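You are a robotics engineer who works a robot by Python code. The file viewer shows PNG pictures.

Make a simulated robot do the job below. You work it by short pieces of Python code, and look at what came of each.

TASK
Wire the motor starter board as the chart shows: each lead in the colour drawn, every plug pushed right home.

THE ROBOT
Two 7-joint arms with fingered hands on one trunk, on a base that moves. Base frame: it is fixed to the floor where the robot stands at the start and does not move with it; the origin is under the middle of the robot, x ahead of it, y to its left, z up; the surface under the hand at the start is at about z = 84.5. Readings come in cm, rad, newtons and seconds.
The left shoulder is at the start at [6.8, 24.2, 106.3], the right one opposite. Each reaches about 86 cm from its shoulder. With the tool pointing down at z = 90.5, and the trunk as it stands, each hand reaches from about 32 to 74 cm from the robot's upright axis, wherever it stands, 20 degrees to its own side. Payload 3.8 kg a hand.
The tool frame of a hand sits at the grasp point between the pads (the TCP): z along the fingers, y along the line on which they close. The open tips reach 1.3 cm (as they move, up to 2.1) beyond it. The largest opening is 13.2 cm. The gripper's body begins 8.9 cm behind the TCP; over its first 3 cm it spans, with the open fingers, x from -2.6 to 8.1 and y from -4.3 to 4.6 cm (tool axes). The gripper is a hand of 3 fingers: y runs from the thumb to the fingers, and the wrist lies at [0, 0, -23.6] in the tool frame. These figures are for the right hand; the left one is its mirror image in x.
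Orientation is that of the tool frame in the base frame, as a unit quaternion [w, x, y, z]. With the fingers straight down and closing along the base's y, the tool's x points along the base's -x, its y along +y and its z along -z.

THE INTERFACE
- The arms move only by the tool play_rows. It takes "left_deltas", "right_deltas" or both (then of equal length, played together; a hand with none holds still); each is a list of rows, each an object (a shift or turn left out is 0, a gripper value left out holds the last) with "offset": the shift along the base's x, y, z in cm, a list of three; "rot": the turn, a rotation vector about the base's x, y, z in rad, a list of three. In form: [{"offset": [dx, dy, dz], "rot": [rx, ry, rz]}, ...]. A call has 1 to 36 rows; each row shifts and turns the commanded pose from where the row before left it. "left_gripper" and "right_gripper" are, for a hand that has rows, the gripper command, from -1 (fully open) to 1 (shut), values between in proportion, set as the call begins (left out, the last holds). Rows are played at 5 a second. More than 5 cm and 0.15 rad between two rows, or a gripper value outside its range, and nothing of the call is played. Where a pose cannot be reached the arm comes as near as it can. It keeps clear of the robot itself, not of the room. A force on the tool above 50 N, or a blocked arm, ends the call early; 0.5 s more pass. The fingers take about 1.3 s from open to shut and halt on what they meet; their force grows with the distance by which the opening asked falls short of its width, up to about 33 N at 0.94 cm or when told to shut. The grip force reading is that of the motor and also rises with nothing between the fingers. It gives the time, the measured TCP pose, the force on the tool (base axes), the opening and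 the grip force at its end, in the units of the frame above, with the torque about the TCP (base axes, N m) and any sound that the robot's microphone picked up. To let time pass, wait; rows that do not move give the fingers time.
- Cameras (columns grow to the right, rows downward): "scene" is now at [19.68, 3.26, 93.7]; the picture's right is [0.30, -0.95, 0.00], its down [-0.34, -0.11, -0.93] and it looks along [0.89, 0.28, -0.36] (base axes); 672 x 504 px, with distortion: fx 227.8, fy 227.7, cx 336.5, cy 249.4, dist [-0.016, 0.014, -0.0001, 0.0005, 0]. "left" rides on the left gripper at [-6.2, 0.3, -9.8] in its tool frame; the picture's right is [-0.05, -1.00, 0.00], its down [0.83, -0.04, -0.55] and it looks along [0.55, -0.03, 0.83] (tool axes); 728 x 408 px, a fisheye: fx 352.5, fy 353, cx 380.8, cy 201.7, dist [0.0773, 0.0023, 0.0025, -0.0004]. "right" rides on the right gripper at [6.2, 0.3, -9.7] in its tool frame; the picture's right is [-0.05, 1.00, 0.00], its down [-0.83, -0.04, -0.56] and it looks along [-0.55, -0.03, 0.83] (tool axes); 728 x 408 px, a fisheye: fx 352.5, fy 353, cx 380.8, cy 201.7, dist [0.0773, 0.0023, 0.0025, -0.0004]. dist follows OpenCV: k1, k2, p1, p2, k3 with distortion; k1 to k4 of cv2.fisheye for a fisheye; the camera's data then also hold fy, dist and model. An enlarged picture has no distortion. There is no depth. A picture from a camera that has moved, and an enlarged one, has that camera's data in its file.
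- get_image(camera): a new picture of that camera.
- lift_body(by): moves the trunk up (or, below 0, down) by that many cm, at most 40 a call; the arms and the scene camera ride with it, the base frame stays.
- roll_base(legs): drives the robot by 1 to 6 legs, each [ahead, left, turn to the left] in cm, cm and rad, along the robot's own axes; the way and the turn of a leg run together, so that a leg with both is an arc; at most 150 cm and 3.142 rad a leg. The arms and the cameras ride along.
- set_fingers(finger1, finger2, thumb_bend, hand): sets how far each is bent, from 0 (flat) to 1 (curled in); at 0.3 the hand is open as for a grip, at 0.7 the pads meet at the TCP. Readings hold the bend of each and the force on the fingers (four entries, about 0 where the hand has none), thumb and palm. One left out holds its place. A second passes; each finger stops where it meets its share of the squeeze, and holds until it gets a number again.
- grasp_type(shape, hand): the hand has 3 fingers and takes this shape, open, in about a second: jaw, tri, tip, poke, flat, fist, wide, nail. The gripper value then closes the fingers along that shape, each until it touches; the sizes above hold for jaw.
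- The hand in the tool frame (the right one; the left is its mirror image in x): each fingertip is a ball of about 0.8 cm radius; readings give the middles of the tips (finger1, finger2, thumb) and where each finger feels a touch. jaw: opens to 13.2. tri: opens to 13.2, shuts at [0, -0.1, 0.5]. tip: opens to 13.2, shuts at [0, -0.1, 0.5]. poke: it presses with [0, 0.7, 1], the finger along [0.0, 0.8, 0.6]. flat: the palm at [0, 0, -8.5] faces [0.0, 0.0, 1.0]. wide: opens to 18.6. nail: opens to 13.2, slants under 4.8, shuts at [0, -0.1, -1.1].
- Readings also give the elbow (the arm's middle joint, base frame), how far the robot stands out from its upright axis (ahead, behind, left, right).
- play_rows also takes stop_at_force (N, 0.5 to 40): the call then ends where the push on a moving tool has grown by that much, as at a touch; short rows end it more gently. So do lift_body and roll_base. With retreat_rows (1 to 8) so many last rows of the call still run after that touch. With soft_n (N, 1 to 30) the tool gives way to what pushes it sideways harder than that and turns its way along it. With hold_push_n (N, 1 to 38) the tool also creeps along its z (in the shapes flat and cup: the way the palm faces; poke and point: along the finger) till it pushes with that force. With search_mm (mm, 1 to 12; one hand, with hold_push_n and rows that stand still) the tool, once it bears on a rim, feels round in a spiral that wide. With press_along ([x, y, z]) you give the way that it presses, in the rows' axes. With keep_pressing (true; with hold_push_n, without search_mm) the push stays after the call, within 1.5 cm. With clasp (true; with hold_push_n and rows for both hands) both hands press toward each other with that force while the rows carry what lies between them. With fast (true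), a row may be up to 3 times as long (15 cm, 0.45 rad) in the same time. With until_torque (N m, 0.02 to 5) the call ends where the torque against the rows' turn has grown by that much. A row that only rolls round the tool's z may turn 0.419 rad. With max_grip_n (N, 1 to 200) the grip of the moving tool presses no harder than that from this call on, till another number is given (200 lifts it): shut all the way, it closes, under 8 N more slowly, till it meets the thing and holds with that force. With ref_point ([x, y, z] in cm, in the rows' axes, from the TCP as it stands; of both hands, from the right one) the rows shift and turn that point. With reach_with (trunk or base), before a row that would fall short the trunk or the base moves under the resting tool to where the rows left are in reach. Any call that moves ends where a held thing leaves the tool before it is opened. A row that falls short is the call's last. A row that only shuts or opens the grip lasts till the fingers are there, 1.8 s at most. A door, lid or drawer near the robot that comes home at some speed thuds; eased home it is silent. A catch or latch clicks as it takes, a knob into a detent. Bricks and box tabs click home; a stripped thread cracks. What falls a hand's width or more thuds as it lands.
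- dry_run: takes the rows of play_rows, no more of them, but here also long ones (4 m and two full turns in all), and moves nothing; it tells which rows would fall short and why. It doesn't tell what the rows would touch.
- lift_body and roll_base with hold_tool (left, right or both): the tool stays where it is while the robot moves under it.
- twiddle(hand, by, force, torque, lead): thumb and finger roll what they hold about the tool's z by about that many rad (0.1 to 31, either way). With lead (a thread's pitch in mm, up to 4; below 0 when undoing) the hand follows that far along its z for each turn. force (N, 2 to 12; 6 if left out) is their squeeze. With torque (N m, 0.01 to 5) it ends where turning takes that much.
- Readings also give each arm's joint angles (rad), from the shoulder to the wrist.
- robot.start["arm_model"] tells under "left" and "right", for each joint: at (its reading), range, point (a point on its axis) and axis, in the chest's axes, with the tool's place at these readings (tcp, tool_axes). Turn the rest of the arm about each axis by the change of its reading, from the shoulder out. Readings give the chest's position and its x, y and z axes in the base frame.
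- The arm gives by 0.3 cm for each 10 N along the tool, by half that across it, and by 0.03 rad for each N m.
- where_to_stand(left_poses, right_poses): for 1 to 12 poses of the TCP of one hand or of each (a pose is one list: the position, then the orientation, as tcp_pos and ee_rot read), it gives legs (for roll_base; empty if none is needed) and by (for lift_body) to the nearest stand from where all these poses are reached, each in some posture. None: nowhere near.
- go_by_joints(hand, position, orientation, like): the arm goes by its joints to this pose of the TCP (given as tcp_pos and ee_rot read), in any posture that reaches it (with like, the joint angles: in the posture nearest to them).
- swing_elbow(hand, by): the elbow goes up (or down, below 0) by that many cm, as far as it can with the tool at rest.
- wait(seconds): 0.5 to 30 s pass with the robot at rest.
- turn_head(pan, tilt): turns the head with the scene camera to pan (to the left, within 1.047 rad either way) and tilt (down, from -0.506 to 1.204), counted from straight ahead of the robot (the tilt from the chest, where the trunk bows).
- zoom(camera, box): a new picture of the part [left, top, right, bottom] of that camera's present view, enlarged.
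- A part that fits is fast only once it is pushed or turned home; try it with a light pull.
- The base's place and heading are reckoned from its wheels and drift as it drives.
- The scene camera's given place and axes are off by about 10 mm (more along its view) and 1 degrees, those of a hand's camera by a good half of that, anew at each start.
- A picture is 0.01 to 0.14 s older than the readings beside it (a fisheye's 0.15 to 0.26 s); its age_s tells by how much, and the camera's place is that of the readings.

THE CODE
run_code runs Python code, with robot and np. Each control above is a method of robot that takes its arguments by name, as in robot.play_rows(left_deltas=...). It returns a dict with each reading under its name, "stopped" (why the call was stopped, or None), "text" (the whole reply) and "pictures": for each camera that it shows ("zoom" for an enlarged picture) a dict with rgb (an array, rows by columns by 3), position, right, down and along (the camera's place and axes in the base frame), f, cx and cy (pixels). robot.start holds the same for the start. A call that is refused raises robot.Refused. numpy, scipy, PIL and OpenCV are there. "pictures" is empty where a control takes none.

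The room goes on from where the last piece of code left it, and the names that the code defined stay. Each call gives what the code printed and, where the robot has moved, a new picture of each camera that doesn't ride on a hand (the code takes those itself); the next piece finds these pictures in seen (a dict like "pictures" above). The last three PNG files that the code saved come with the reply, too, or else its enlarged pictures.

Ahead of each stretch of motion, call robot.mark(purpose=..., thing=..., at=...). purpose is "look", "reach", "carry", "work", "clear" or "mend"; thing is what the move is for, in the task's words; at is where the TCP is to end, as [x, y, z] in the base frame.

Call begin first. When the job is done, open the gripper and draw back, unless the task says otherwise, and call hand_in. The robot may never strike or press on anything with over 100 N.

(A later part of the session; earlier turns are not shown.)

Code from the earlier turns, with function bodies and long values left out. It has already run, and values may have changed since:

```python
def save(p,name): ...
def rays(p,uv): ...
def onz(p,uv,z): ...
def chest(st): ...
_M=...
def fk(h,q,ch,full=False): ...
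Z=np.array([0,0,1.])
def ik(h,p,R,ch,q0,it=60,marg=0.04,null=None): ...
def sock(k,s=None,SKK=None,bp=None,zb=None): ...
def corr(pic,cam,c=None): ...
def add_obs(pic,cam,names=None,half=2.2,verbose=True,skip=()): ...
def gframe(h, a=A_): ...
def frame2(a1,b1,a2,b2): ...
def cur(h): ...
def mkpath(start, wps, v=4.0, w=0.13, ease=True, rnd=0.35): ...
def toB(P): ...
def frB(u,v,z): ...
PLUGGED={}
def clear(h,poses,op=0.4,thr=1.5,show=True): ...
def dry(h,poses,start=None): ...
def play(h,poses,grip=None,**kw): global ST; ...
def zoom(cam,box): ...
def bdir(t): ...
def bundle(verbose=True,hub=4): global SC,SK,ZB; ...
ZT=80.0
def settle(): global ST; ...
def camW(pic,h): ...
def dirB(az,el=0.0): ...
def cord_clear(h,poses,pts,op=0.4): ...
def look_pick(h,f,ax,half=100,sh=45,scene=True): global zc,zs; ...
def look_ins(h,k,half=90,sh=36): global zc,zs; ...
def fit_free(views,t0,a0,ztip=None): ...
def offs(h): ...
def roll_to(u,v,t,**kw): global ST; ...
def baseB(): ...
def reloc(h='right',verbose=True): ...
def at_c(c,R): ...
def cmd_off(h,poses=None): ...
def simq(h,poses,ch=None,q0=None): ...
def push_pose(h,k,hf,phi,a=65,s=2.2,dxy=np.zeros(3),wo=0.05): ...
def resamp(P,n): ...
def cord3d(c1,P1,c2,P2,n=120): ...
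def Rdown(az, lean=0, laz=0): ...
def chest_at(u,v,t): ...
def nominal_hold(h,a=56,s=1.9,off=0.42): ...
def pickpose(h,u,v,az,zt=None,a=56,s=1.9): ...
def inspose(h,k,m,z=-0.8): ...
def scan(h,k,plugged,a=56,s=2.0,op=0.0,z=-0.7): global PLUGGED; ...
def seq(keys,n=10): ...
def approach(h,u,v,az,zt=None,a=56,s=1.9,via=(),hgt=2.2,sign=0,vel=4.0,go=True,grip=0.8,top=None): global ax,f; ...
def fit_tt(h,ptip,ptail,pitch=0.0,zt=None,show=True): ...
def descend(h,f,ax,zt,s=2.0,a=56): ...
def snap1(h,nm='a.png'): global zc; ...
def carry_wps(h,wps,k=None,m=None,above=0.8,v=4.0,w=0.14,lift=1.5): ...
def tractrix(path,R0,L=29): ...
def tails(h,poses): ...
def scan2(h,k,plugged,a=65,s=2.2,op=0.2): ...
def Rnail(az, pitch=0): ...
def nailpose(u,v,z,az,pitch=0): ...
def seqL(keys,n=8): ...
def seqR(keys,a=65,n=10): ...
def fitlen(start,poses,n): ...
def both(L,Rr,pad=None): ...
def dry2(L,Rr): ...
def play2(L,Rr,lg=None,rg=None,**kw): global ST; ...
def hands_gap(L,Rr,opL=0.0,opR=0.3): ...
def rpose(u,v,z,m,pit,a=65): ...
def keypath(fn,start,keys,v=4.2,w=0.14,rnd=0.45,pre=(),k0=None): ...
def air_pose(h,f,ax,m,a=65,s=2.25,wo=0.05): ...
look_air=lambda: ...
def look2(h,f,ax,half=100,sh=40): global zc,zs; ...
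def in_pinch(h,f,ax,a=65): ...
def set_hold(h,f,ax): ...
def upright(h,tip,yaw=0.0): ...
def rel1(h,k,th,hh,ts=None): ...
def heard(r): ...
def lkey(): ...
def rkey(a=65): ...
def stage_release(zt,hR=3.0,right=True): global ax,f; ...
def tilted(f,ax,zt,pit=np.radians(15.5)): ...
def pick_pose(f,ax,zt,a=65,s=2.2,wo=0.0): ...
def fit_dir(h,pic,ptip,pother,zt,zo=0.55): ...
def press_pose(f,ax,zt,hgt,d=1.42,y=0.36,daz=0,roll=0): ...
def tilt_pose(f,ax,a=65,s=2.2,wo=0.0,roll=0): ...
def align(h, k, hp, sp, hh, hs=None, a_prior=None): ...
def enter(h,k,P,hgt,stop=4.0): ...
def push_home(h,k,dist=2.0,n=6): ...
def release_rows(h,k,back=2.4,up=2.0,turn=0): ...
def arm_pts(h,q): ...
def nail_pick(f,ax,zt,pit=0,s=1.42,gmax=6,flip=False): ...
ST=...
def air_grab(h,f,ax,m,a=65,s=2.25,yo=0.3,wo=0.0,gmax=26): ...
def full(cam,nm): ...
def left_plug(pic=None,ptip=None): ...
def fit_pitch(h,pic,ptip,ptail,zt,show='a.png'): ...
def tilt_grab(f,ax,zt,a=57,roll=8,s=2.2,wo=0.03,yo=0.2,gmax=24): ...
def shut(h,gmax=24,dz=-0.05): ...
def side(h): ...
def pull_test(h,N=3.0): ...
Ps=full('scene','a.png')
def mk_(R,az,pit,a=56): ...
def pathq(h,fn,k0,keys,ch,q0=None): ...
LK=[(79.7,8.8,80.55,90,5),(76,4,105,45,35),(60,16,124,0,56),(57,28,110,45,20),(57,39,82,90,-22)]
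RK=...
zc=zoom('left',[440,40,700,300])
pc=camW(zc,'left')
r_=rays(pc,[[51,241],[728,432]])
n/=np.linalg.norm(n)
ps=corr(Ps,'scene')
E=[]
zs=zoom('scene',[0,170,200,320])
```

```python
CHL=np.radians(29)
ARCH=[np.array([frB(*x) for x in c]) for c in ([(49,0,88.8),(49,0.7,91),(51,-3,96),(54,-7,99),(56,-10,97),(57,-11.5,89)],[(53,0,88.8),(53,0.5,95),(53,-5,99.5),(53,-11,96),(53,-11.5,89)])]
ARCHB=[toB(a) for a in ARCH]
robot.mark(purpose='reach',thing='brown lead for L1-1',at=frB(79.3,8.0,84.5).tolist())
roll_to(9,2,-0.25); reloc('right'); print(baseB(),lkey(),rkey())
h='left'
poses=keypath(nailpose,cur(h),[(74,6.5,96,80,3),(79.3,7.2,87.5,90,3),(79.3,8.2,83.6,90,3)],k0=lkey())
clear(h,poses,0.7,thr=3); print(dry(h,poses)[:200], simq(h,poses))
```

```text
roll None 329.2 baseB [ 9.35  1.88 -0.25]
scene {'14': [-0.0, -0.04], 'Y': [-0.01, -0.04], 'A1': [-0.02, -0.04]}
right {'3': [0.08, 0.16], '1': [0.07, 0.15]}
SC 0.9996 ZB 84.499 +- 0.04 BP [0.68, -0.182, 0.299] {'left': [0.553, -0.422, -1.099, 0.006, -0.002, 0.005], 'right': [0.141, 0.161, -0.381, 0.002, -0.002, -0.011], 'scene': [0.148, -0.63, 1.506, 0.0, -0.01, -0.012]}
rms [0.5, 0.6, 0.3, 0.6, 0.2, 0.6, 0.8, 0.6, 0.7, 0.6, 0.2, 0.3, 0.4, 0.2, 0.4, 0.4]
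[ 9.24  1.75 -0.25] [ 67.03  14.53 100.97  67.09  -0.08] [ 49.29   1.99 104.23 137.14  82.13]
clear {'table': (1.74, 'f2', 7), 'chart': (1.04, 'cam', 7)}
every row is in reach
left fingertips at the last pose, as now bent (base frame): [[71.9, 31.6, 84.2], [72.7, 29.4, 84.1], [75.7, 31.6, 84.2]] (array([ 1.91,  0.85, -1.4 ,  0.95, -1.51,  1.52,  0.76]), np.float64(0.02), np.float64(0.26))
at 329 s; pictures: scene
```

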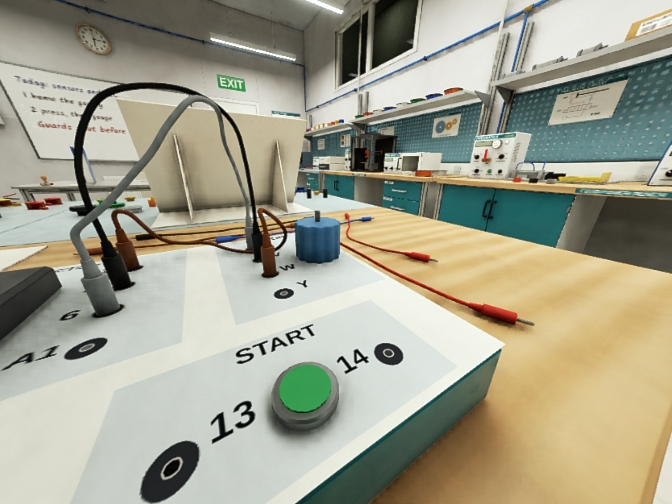

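```python
h='left'
poses=keypath(nailpose,cur(h),[(74,6.5,96,80,3),(79.3,6.8,87.5,90,3),(79.3,8.0,83.5,90,3)],k0=lkey())
clear(h,poses,0.7,thr=3); play(h,poses,grip=0.7); settle()
f=frB(79.27,10.2,ZT+.55); ax=bdir(np.radians(91)); look_pick(h,f,ax,110,scene=False)
```

```text
clear {'table': (1.64, 'f2', 7), 'chart': (1.25, 'cam', 7)}
stopped: None t 331.3 err [ 0.17  0.13 -0.01] 0.004 F [0.2, -0.1, 0.2] w 1.89 q [ 1.9   0.84 -1.38  0.93 -1.52  1.52  0.75] elbow [ 56.24  24.53 108.95]
hand px tip,rear,tail [372.18 202.42 371.57 504.73 371.43 576.86]
at 332 s; pictures: scene, a.png
```

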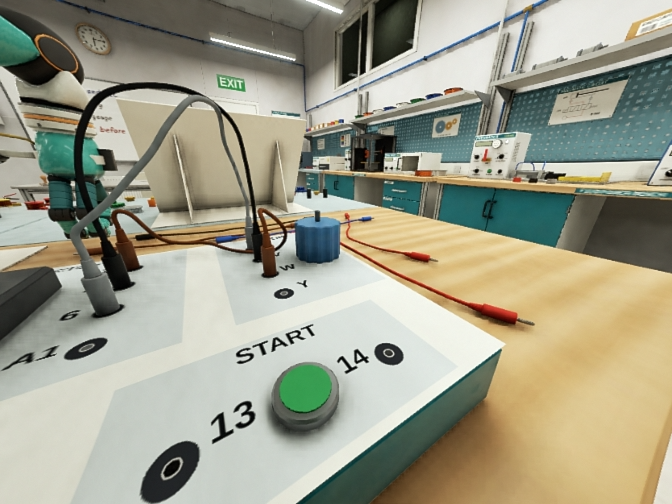

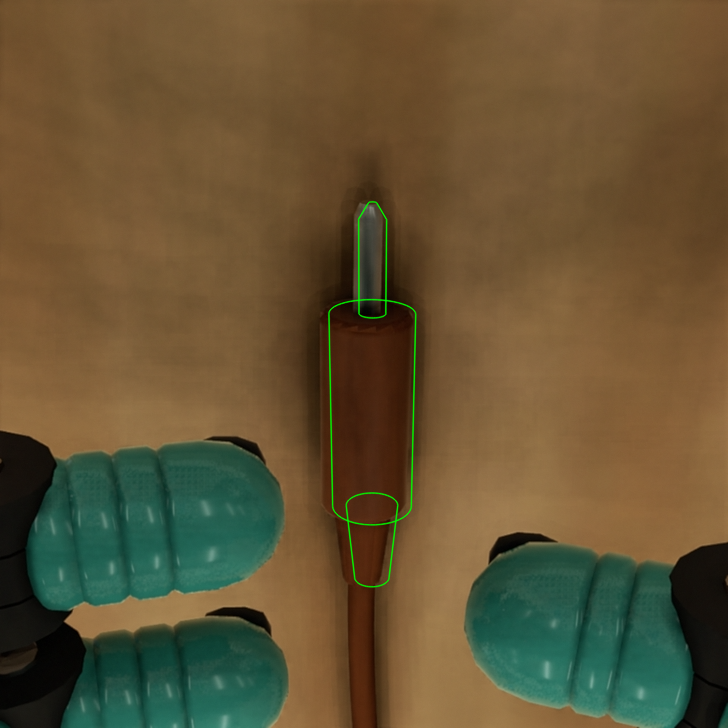

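```python
f,ax=fit_tt('left',(369,203),(362,581),show=False)
robot.mark(purpose='reach',thing='brown lead for L1-1',at=(f-1.42*ax).tolist())
P=nail_pick(f,ax,ZT,pit=1.5)
```

```text
len 5.43 (5.36) front [79.21 10.16 80.55] az 90.0
clear {'table': (-1.13, 'f2', 2), 'chart': (0.76, 'cam', 1)}
every row is in reach
stopped: None t 332.7 err [-0.22 -0.17 -0.01] 0.011 F [0.5, -0.2, 0.0] w 1.89 q [ 1.85  0.86 -1.38  0.97 -1.53  1.47  0.77] elbow [ 56.57  25.41 107.23]
stopped: None t 333.6 posB [79.    8.77 79.85] F [0.8, 0.7, 0.2] w 1.89 ff 0.0 fF [0.0, 0.1, 0.0, 0.0, 0.0, 0.0]
[0.99 0.92 1.  ] None
stopped: None t 334.4 posB [78.89  8.75 79.77] F [-0.6, 0.8, 3.9] w 1.94 ff 0.1 fF [0.1, 2.3, 0.0, 0.0, 1.3, 0.0]
[0.91 0.84 0.93] [None, [1.37, 1.41, -0.21], [0.2, -1.6, -0.3]]
stopped: None t 335.1 posB [78.87  8.72 79.79] F [-1.2, 0.0, 5.1] w 0.94 ff 3.5 fF [1.8, 3.5, 0.0, 0.0, 3.4, 0.1]
[0.76 0.79 0.93] [[-1.12, 1.08, -1.06], [1.18, 1.15, -1.16], [0.01, -1.36, -1.27]] [1.7, 3.5, 0.1, 0.0, 3.6, 0.0]
at 336 s; pictures: scene, a.png
```

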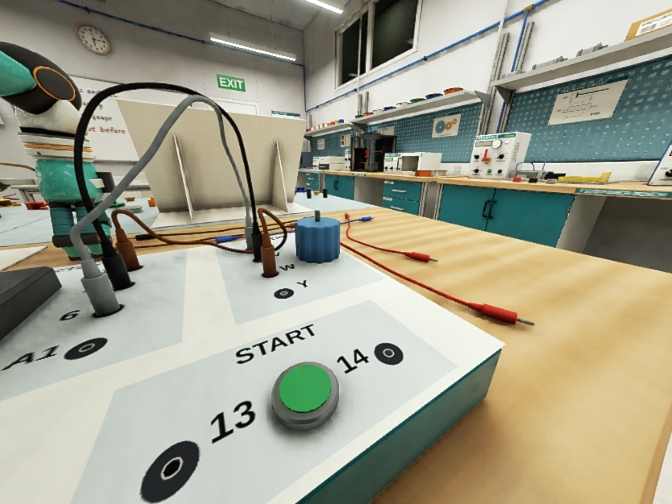

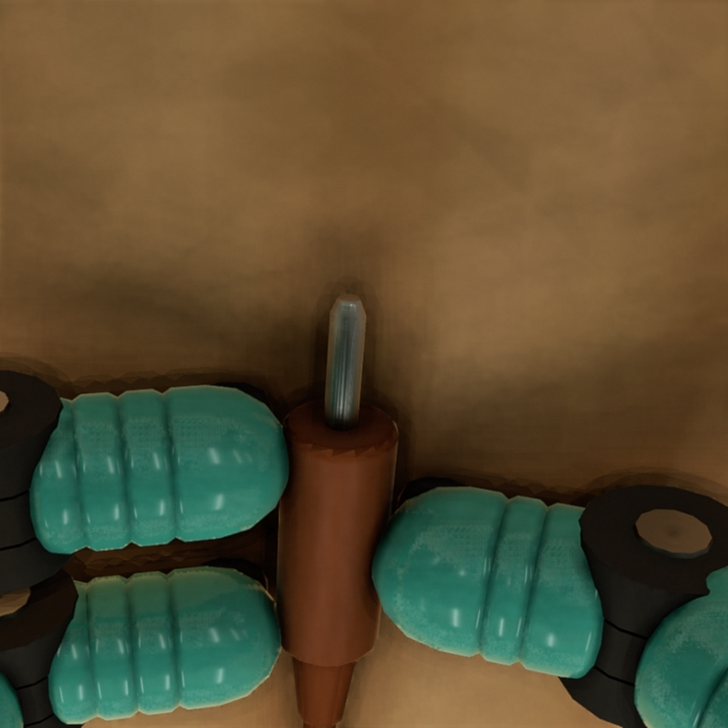

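```python
def lift0(dv=np.zeros(3)):
    p,R=cur('left'); return [(p+z*Z+dv*z,R) for z in (0.8,1.6,2.8)]
pre=lift0(-0.15*bdir(np.pi/2)); k0=lkey()+[0,-0.42,2.8,0,0]
L=keypath(nailpose,cur('left'),[(79,4.5,91,80,16),(79,3,101,52,33),(78.7,3,112,22,49),(78,5,120,5,55),(68,12.5,124.5,0,56),(60.3,16,124.3,0,56)],k0=k0,pre=pre,v=3.8)
Rr=keypath(rpose,cur('right'),[(47,12,100,165,88),(49,15.5,91,180,90)],k0=rkey())
n=len(L); print(n,len(Rr)); Rr=fitlen(cur('right'),Rr,14); Rr=Rr+[Rr[-1]]*(n-14)
clear('left',L,0.0,thr=3); clear('right',Rr,0.4,thr=3); hands_gap(L,Rr); print(simq('left',L),simq('right',Rr)); dry2(L,Rr)
for a in ARCH: cord_clear('right',Rr[:14],a)
```

```text
23 8
clear {'table': (-0.77, 'f2', 0), 'chart': (0.77, 'cam', 2)}
clear {}
hands gap (12.6, 'wrist', 'wrist', 22)
(array([ 2.78,  1.58, -1.35,  2.21, -1.66,  1.77, -0.22]), np.float64(0.02), np.float64(0.19)) (array([ 2.44,  0.1 , -1.44,  1.65,  1.44, -1.44, -0.23]), np.float64(0.02), np.float64(0.25))
left hand would fall short: row 7 (row 7: the arm would meet the other arm; short by 1.9 cm and 0.105 rad; another posture of the arm reaches the last pose; with reach_with the robot looks for a place from which the rows | right hand would fall short: row 7 (row 7: the arm would meet the other arm; short by 0.9 cm and 0.035 rad; another posture of the arm reaches the last pose; with reach_with the robot looks for a place from which the row
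cord [(8.7, 'thumb'), (9.0, 'thumb'), (9.3, 'thumb'), (9.7, 'thumb'), (10.2, 'thumb'), (10.7, 'thumb'), (11.2, 'thumb'), (11.3, 'thumb'), (11.4, 'thumb'), (11.0, 'thumb'), (10.5, 'thumb'), (10.1, 'thumb'), (10.0, 'thumb'), (10.0, 'thumb')]
cord [(7.4, 'thumb'), (7.7, 'thumb'), (8.1, 'thumb'), (8.7, 'thumb'), (9.4, 'thumb'), (10.1, 'thumb'), (10.8, 'thumb'), (11.1, 'thumb'), (11.1, 'thumb'), (10.5, 'thumb'), (10.2, 'thumb'), (9.9, 'thumb'), (9.8, 'thumb'), (9.8, 'thumb')]
at 336 s; pictures: scene
```

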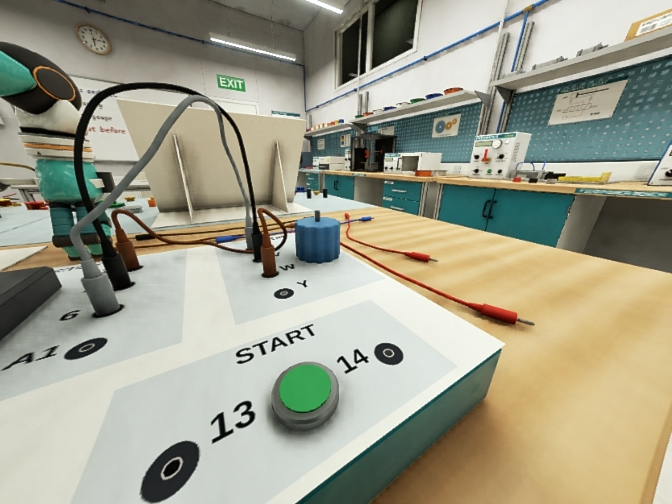

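```python
R0=keypath(rpose,cur('right'),[(48,10,97,165,88),(49,15.5,91,180,90)],k0=rkey())
Rr=[cur('right')]*11+fitlen(cur('right'),R0,n-11)
hands_gap(L,Rr); ok=dry2(L,Rr); clear('right',Rr,0.4,thr=3)
for a in ARCH: cord_clear('right',Rr[11:],a)
q=np.array(ST['left_joint angles'])
for i,P_ in enumerate(L):
    q,e=ik('left',*P_,chest(ST),q); 
    if i%3==1: print(i,toB(fk('left',q,chest(ST),True)[2][[3,5]]).round(0).tolist())
```

```text
hands gap (12.1, 'wrist', 'wrist', 17)
every row is in reach
clear {}
cord [(8.4, 'thumb'), (8.3, 'thumb'), (8.1, 'thumb'), (8.0, 'thumb'), (8.1, 'thumb'), (8.2, 'thumb'), (8.6, 'thumb'), (9.0, 'thumb'), (9.1, 'thumb'), (9.4, 'thumb'), (9.7, 'thumb'), (10.0, 'thumb')]
cord [(7.2, 'thumb'), (7.1, 'thumb'), (7.1, 'thumb'), (7.3, 'thumb'), (7.6, 'thumb'), (8.0, 'thumb'), (8.5, 'thumb'), (8.7, 'thumb'), (8.9, 'thumb'), (9.2, 'thumb'), (9.5, 'thumb'), (9.8, 'thumb')]
1 [[56.0, 26.0, 108.0], [79.0, 8.0, 105.0]]
4 [[56.0, 21.0, 111.0], [78.0, 1.0, 111.0]]
7 [[55.0, 17.0, 116.0], [74.0, -5.0, 117.0]]
10 [[54.0, 19.0, 120.0], [69.0, -6.0, 122.0]]
13 [[52.0, 24.0, 124.0], [63.0, -3.0, 127.0]]
16 [[49.0, 33.0, 127.0], [57.0, 5.0, 134.0]]
19 [[44.0, 40.0, 127.0], [49.0, 12.0, 137.0]]
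22 [[41.0, 44.0, 126.0], [41.0, 16.0, 137.0]]
at 336 s; pictures: scene
```

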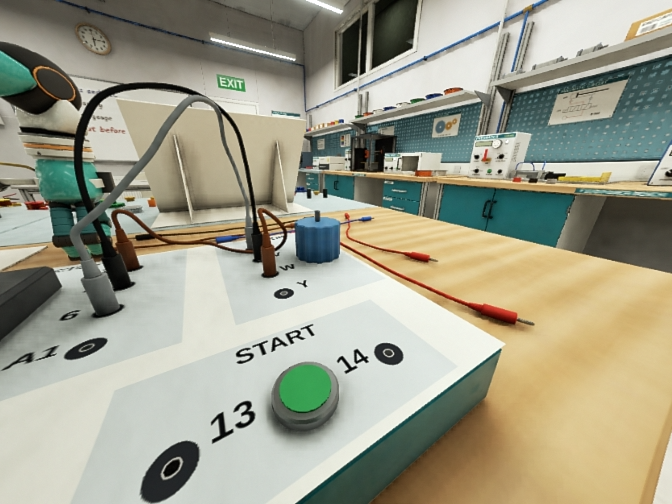

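```python
robot.mark(purpose='carry',thing='brown lead for L1-1',at=L[-1][0].tolist())
r=play2(L,Rr,rg=0.72)
ST=dict(robot.turn_head(pan=0.65,tilt=0.36)); settle(); print(lkey(),rkey())
Ps=full('scene','a.png'); Pr=full('right','b.png'); print(toB(corr(Ps,'scene')['position']))
```

```text
stopped: None t 340.6
  left err [-0.09  0.14 -0.35] w 0.8 fF [2.4, 2.0, 0.0, 0.0, 4.5, 0.1] q [ 2.73  1.58 -1.3   2.21 -1.66  1.79 -0.23]
  right err [-0.04  0.07 -0.16] w 1.89 fF [0.1, 0.1, 0.0, 0.0, 0.1, 0.0] q [ 2.43  0.1  -1.43  1.65  1.43 -1.45 -0.23]
[ 60.41  16.02 123.82  -0.5   55.5 ] [ 48.99  15.57  90.86 180.02  89.96]
[[29.93  4.19 94.22]]
at 344 s; pictures: scene, a.png, b.png
```

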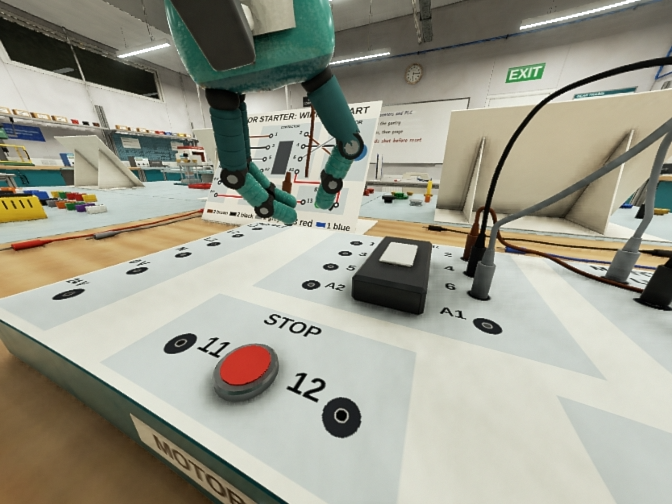

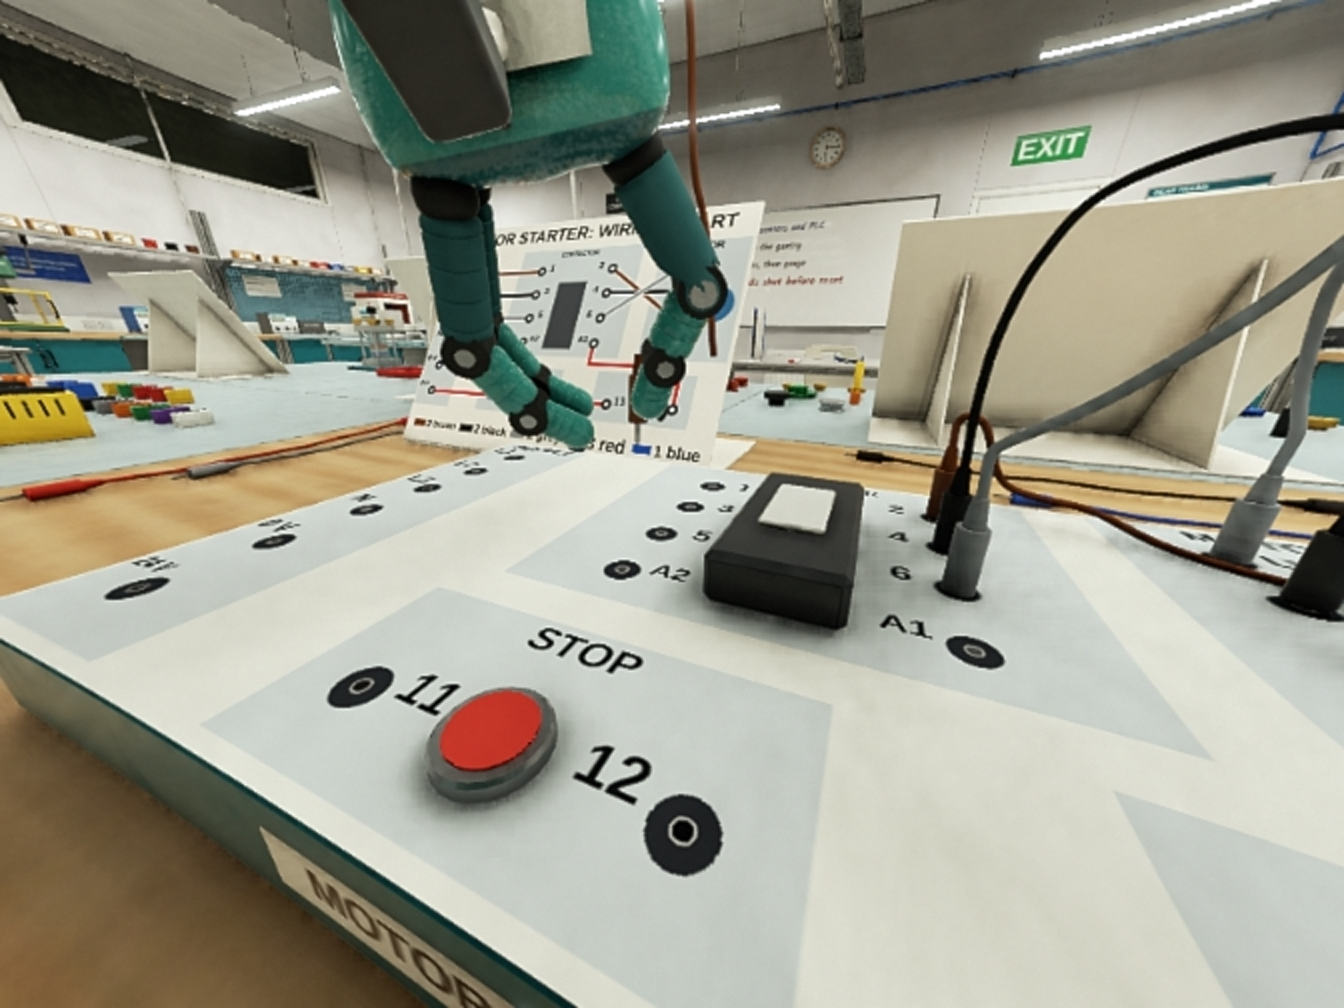

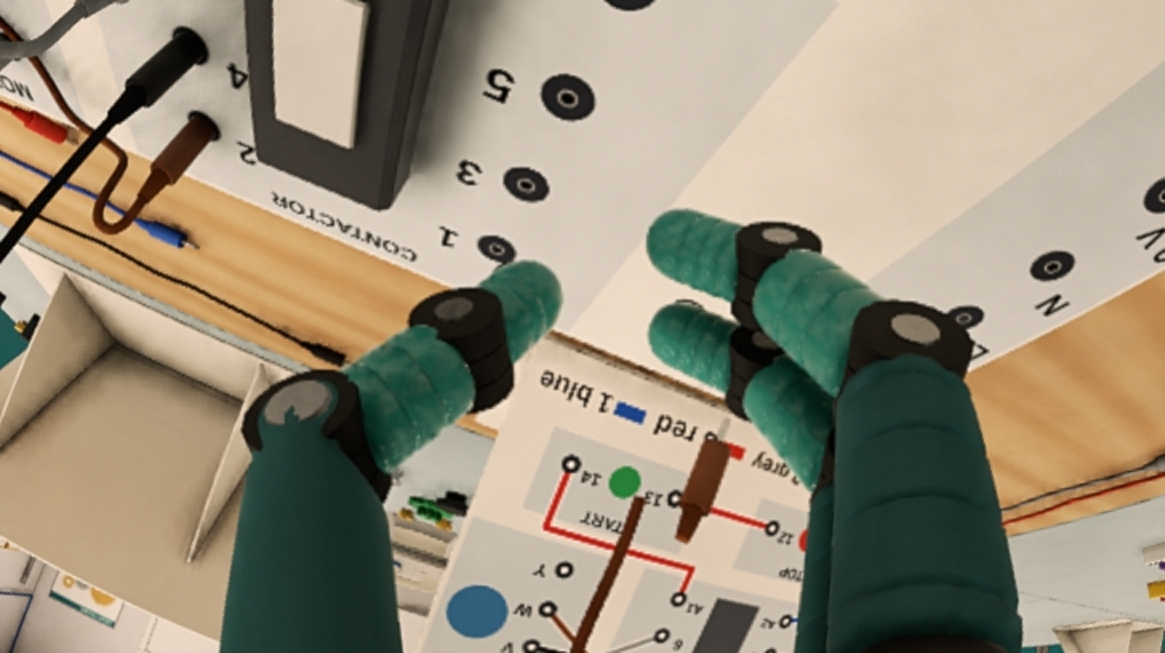

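```python
ST=dict(robot.wait(seconds=3)); h='right'
add_obs(robot.get_image(camera='scene')['pictures']['scene'],'scene',skip=PLUGGED); add_obs(Pr,'right',skip=PLUGGED); bundle()
f=frB(57,16,88.2); ax=-Z.copy(); look2(h,f,ax,100,45); Pr=full('right','c.png')
```

```text
scene {'A1': [-0.14, -0.06], 'A2': [-0.14, -0.08], '5': [-0.16, -0.08], '3': [-0.15, -0.07], '1': [-0.16, -0.06], 'L3': [-0.14, -0.06], 'L2': [-0.13, -0.05], 'L1': [-0.14, -0.04], 'N': [-0.18, -0.09], '0V': [-0.15, -0.07], '24V': [-0.16, -0.08], '11': [-0.15, -0.08], '12': [-0.14, -0.08]}
right {'5': [-0.04, 0.02], '3': [-0.06, 0.03], 'N': [-0.09, 0.0]}
SC 0.9996 ZB 84.504 +- 0.04 BP [0.705, -0.287, 0.302] {'left': [0.554, -0.417, -1.1, 0.006, -0.002, 0.005], 'right': [0.138, 0.159, -0.388, 0.002, -0.002, -0.011], 'scene': [0.162, -0.642, 1.522, 0.0, -0.01, -0.012]}
rms [0.3, 0.6, 0.2, 0.6, 0.8, 0.6, 0.7, 0.6, 0.2, 0.3, 0.4, 0.2, 0.4, 0.5, 0.5, 0.3]
at 349 s; pictures: scene, a.png, b.png, c.png
```

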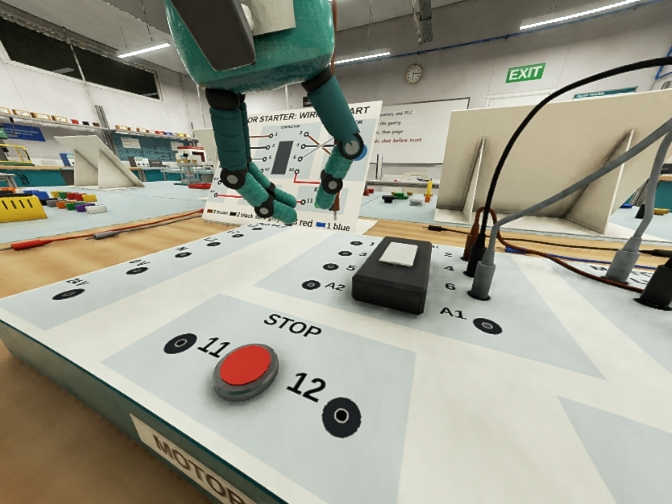

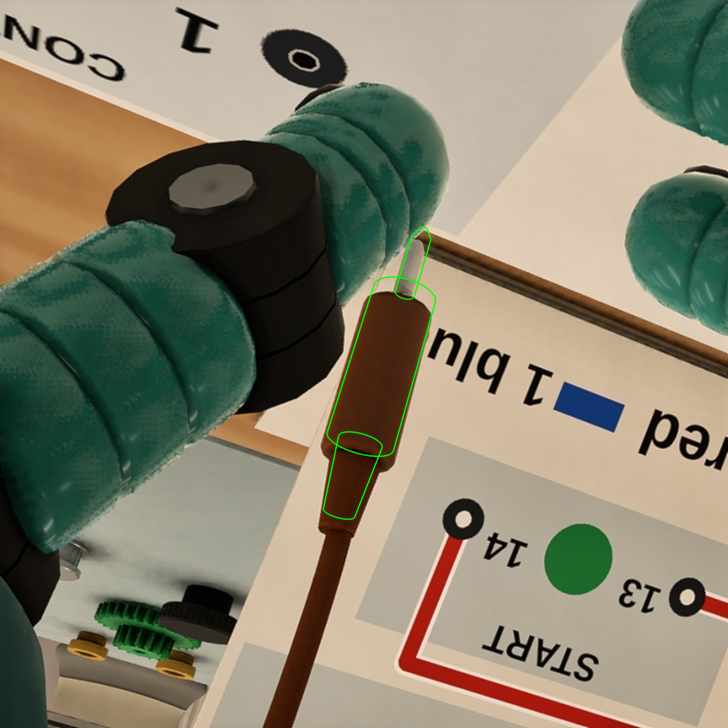

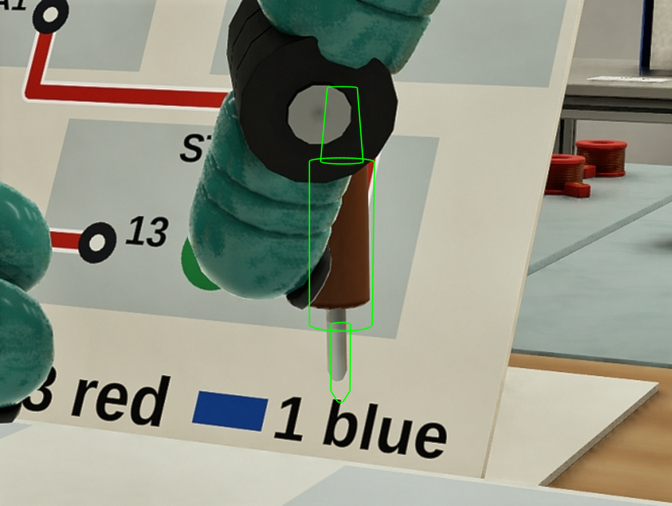

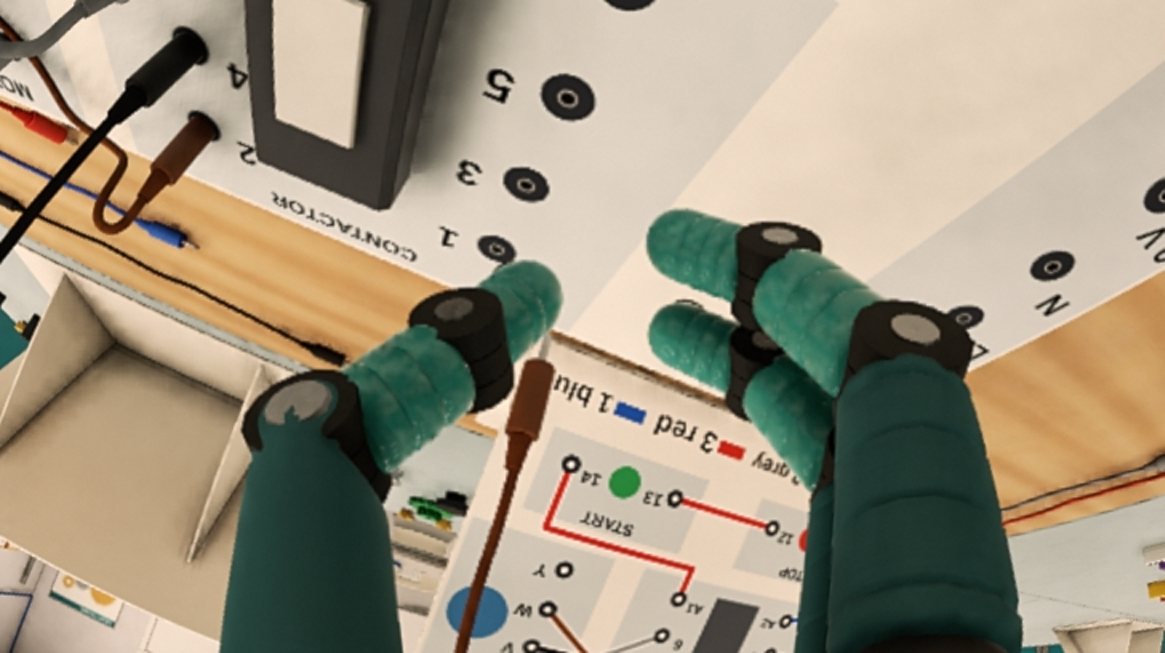

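```python
h='right'
f,ax=fit_free([(camW(zc,h),{'tip':(418,238),'front':(401,302),'tail':(336,528)},.03),(corr(zs,'scene'),{'tip':(337,381),'front':(336,304)},.04)],f+1.38*ax,ax)
look2(h,f,ax,100,45)
```

```text
tip [56.61 15.88 87.27] az -2.3 pitch 86.6 res [-0.   0.3 -0.4 -0.6  0.7  0.1 -0.3  0.   0.2 -0.2 -0.2]
at 349 s; pictures: a.png, b.png
```

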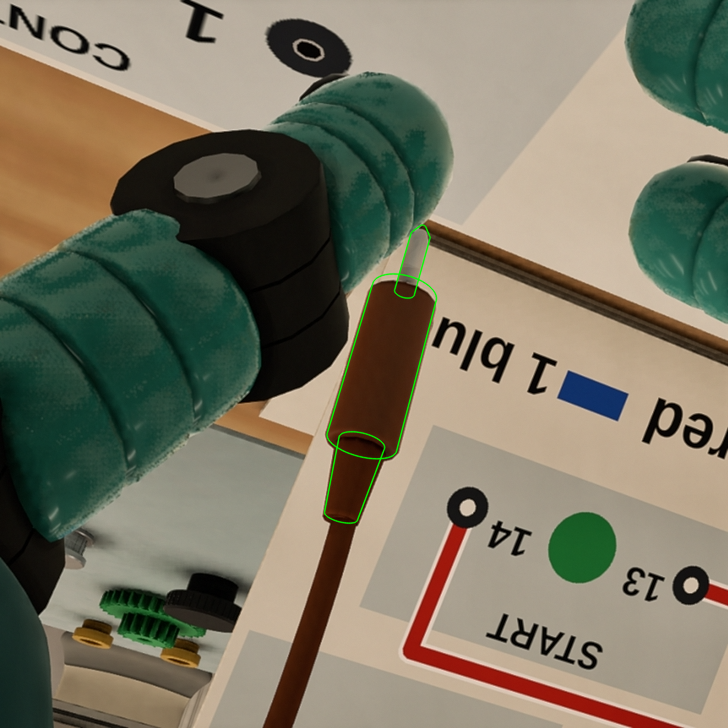

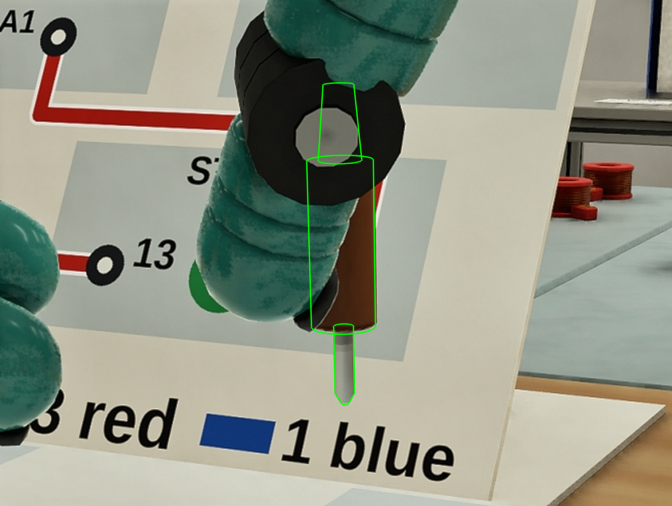

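```python
def air_near(h,f,ax,m,back=0.8,yo=0.3):
    Pa=air_pose(h,f,ax,m); Pa=(Pa[0]-yo*Pa[1][:,1]+back*bdir(np.radians(m)),Pa[1]); poses=mkpath(cur(h),[Pa],v=2.5); clear(h,poses,0.4); t=dry(h,poses); print(t.split('\n')[0][:200])
    if t.startswith('every'): play(h,poses); settle(); look2(h,f,ax,100,40)
robot.mark(purpose='reach',thing='hanging brown plug',at=(f-2.25*ax).tolist())
air_near('right',f,ax,180)
```

```text
clear {}
every row is in reach
stopped: None t 350.1 err [-0.02  0.02  0.22] 0.007 F [-0.4, 0.7, 0.6] w 1.89 q [ 2.41  0.09 -1.48  1.48  1.38 -1.39 -0.39] elbow [ 42.48 -14.54 118.05]
at 351 s; pictures: scene, a.png, b.png
```

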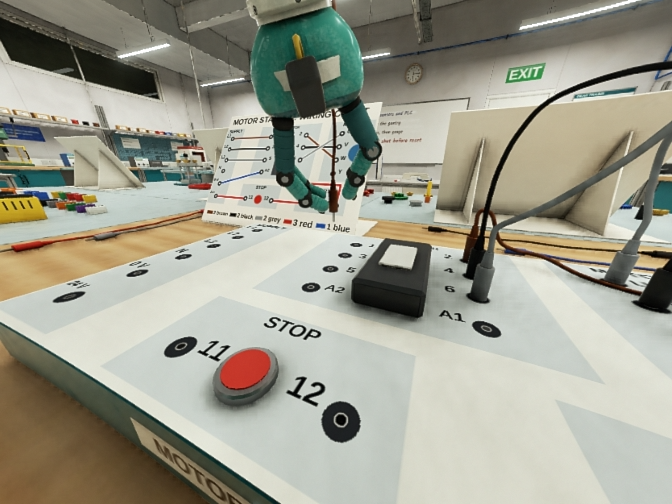

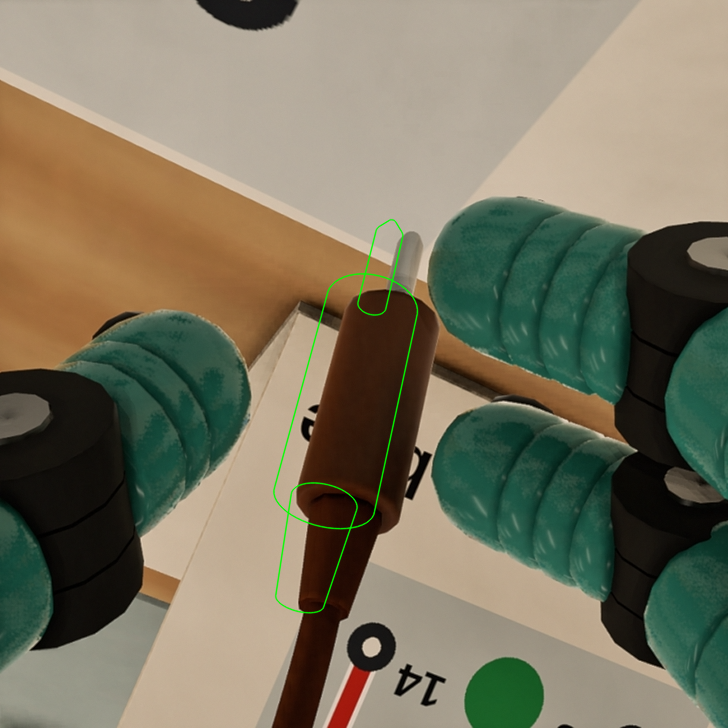

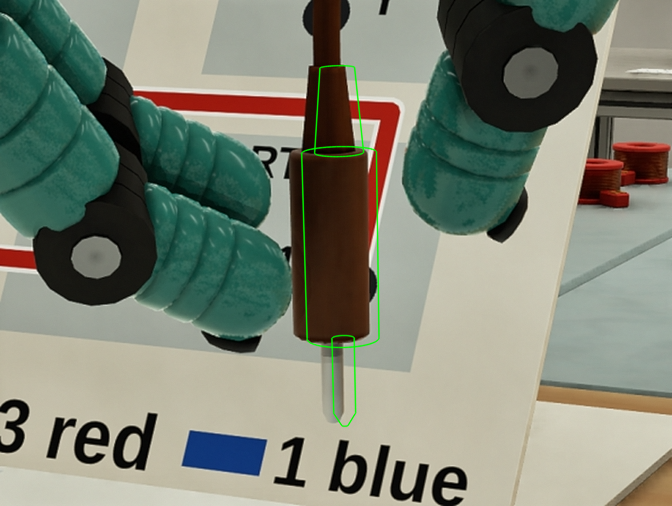

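```python
h='right'
f,ax=fit_free([(camW(zc,h),{'tip':(412,234),'rear':(347,511),'tail':(323,607)},.03),(corr(zs,'scene'),{'tip':(333,422),'front':(332,338),'tail':(327,66)},.04)],f+1.38*ax,ax)
air_grab(h,f,ax,180); look2(h,f,ax,100,40)
```

```text
tip [56.7  16.17 87.25] az 2.3 pitch 86.2 res [-0.  -1.4  0.  -1.2 -0.4 -0.9  0.5 -1.1  0.5 -1.5 -0.4 -1.8  1. ]
shift [ 0.78  0.49 -0.03]
stopped: None t 351.4 err [-0.01 -0.05  0.01] 0.008 F [-0.1, 0.4, 0.0] w 1.89 q [ 2.4   0.08 -1.49  1.44  1.37 -1.38 -0.4 ] elbow [ 42.23 -14.09 117.66]
front in pinch (p,n,w) [2.32 0.31 0.12] axis [1. 0. 0.]
stopped: None t 352.5 posB [55.93 15.56 91.11] F [-0.2, -0.6, -0.2] w 0.34 ff 25.4 fF [0.0, 5.4, 0.0, 0.0, 5.5, 0.0]
[[1.26, -0.04, 0.14], [-1.17, 1.44, 0.58], [-0.04, -0.43, 0.26]] span 2.21 [0.1, 16.5, 0.1, 0.0, 22.2, 0.0]
at 353 s; pictures: scene, a.png, b.png
```

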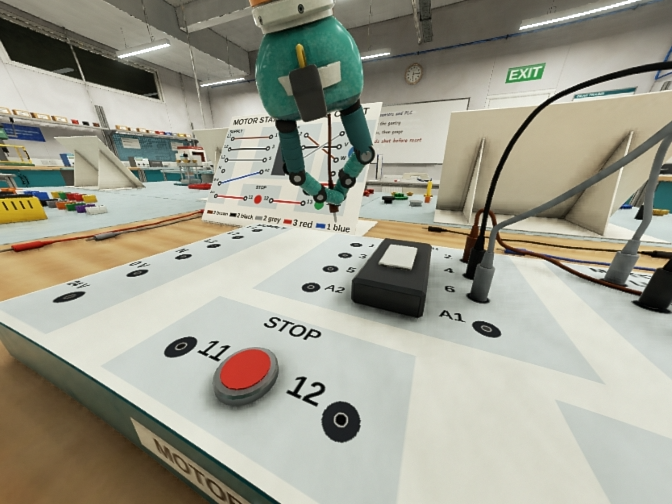

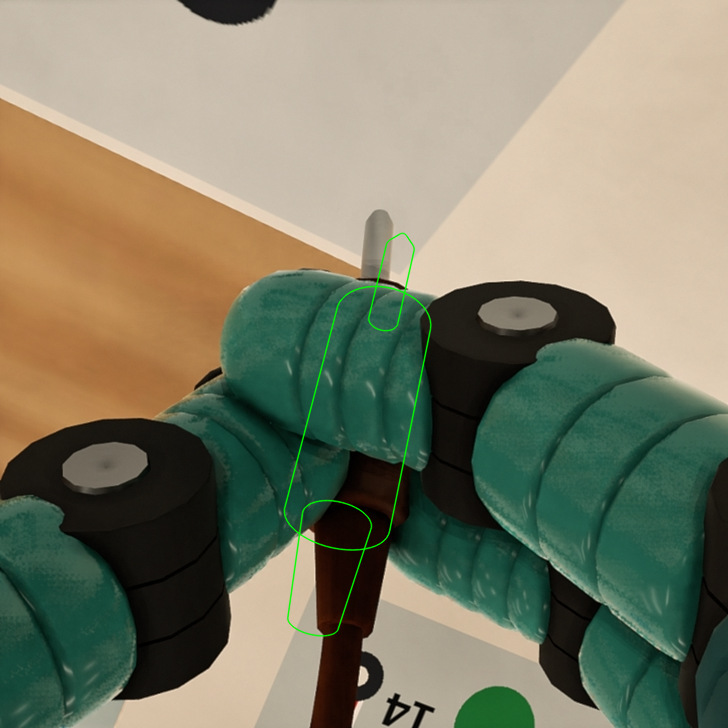

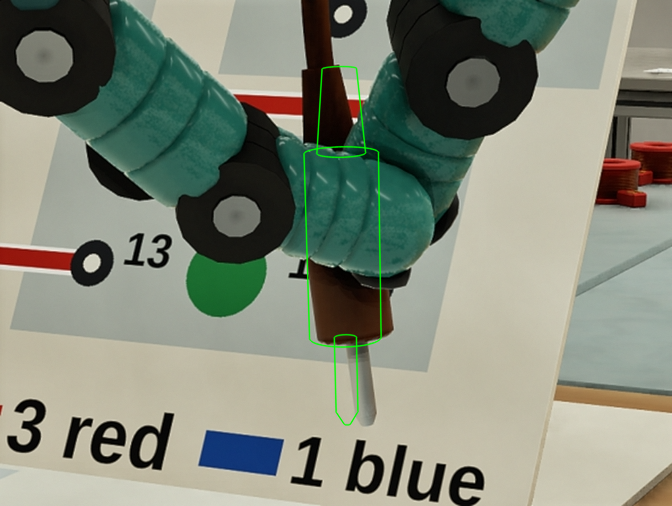

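```python
h='right'
f,ax=fit_free([(camW(zc,h),{'tip':(379,211),'tail':(346,625)},.03),(corr(zs,'scene'),{'tip':(368,424),'front':(356,336),'tail':(320,70)},.04)],f+1.38*ax,ax)
set_hold(h,f,ax); side(h)
def over(k,dl,yaw=0.0,via=(),hgt=0.7,go=True):
    P=upright('right',sock(k)+hgt*Z,yaw); Rr=mkpath(cur('right'),list(via)+[(P[0]+0.9*Z,P[1]),P],v=1.8,w=0.09)
    k0=lkey(); L=keypath(nailpose,cur('left'),[k0+dl],k0=k0); L,Rr=both(L,Rr); hands_gap(L,Rr); clear('right',Rr+[(P[0]-2.2*Z,P[1])],-0.3)
    if dry2(L,Rr) and go:
        robot.mark(purpose='carry',thing='plug to socket '+k,at=P[0].tolist()); play2(L,Rr); settle(); look_ins('right',k,90,45)
over('1',np.array([1.0,-1.0,-4.0,0,0]))
```

```text
tip [56.45 15.72 87.31] az -61.6 pitch 81.9 res [ 0.  -0.7  0.3 -0.8 -0.  -0.4  0.8 -0.5  0.9 -1.  -0.9]
front in pinch (p,n,w) [2.29 0.04 0.39] axis [ 0.99 -0.12 -0.  ]
tips dist,s [(1.69, 1.74), (1.26, 2.24), (0.97, 2.23)] tool ax [0.43 0.1  0.9 ]
offset toward pocket 0.16
hands gap (8.6, 'palm', 'wrist', 3)
clear {'board': (0.52, 'f1', 4)}
every row is in reach
stopped: None t 354.2
  left err [-0.15  0.11  0.15] w 0.69 fF [3.0, 2.5, 0.1, 0.1, 5.9, 0.0] q [ 2.64  1.6  -1.32  2.3  -1.73  1.71 -0.15]
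  right err [-0.17 -0.2   0.18] w 0.25 fF [0.0, 16.4, 0.0, 0.0, 21.9, 0.1] q [ 2.29  0.24 -1.48  1.59  1.34 -1.28 -0.38]
tip px [361.37 364.5 ] tail px [324.56 815.7 ] socket px [371.29 324.22]
tip px [336.75 299.65] tail px [349.49 -16.11] socket px [329.43 343.51]
at 355 s; pictures: scene, a.png, b.png
```

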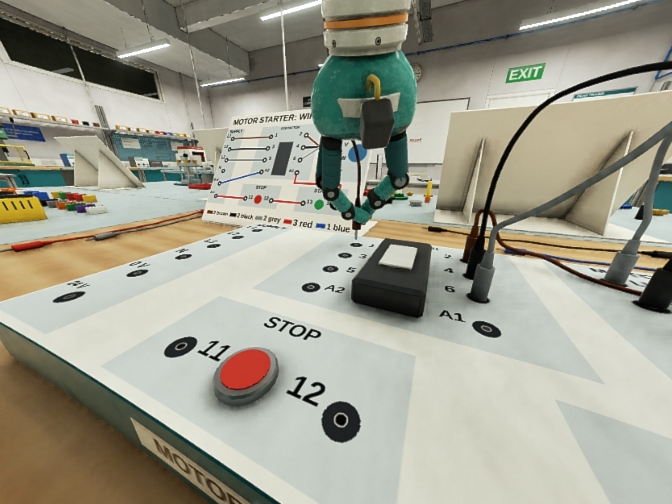

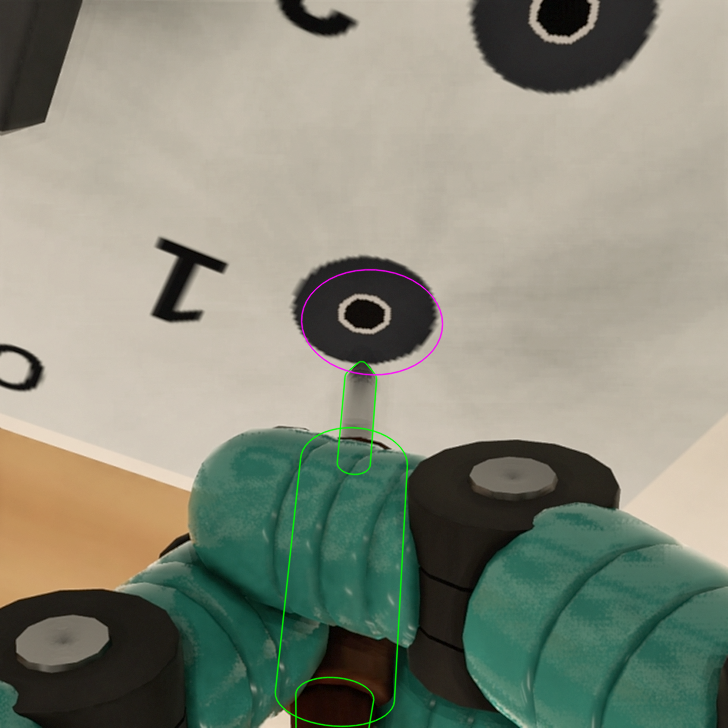

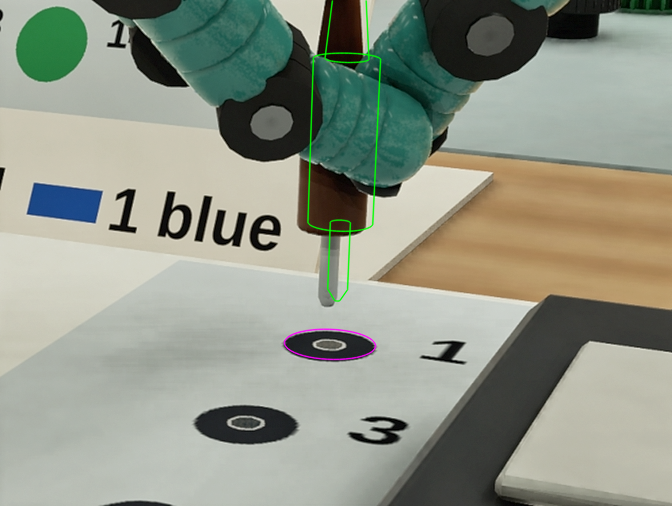

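```python
h='right'; k='1'
P,hg=align(h,k,{'tip':(361,364),'rear':(333,706)},{'tip':(327,305),'front':(331,226),'rear':(339,62)},(364,314),(329,345)); print(hg)
robot.mark(purpose='work',thing='brown plug into socket 1',at=(P[0]-1.4*Z).tolist())
dep=enter(h,k,P,hg); look_ins(h,k,90,45)
```

```text
hole-tip [ 0.03 -0.02 -0.78] axis [-0.05 -0.02 -1.  ] tilt 2.9 res [ 0.7 -0.1  0.1 -0.9  0.8 -0.8  0.3 -0.1 -0.1  0. ]
0.7795228676324513
stopped: stopped in row 5 (right hand): the force on the tool changed by as much as was asked; the commanded pose now lies on the row's line, as far along as the tool got t 356.2 err [0.06 0.15 1.22] 0.003 F [-0.6, -0.6, 1.5] w 0.17 q [ 2.28  0.25 -1.5   1.64  1.26 -1.26 -0.31] elbow [ 43.82 -20.49 115.51]
depth -0.02 [0.1, 18.0, 0.0, 0.1, 23.3, 0.0]
tip px [354.06 380.79] tail px [314.52 834.33] socket px [354.48 379.48]
tip px [336.76 300.7 ] tail px [350.05  -3.73] socket px [336.49 301.87]
at 356 s; pictures: scene, a.png, b.png
```

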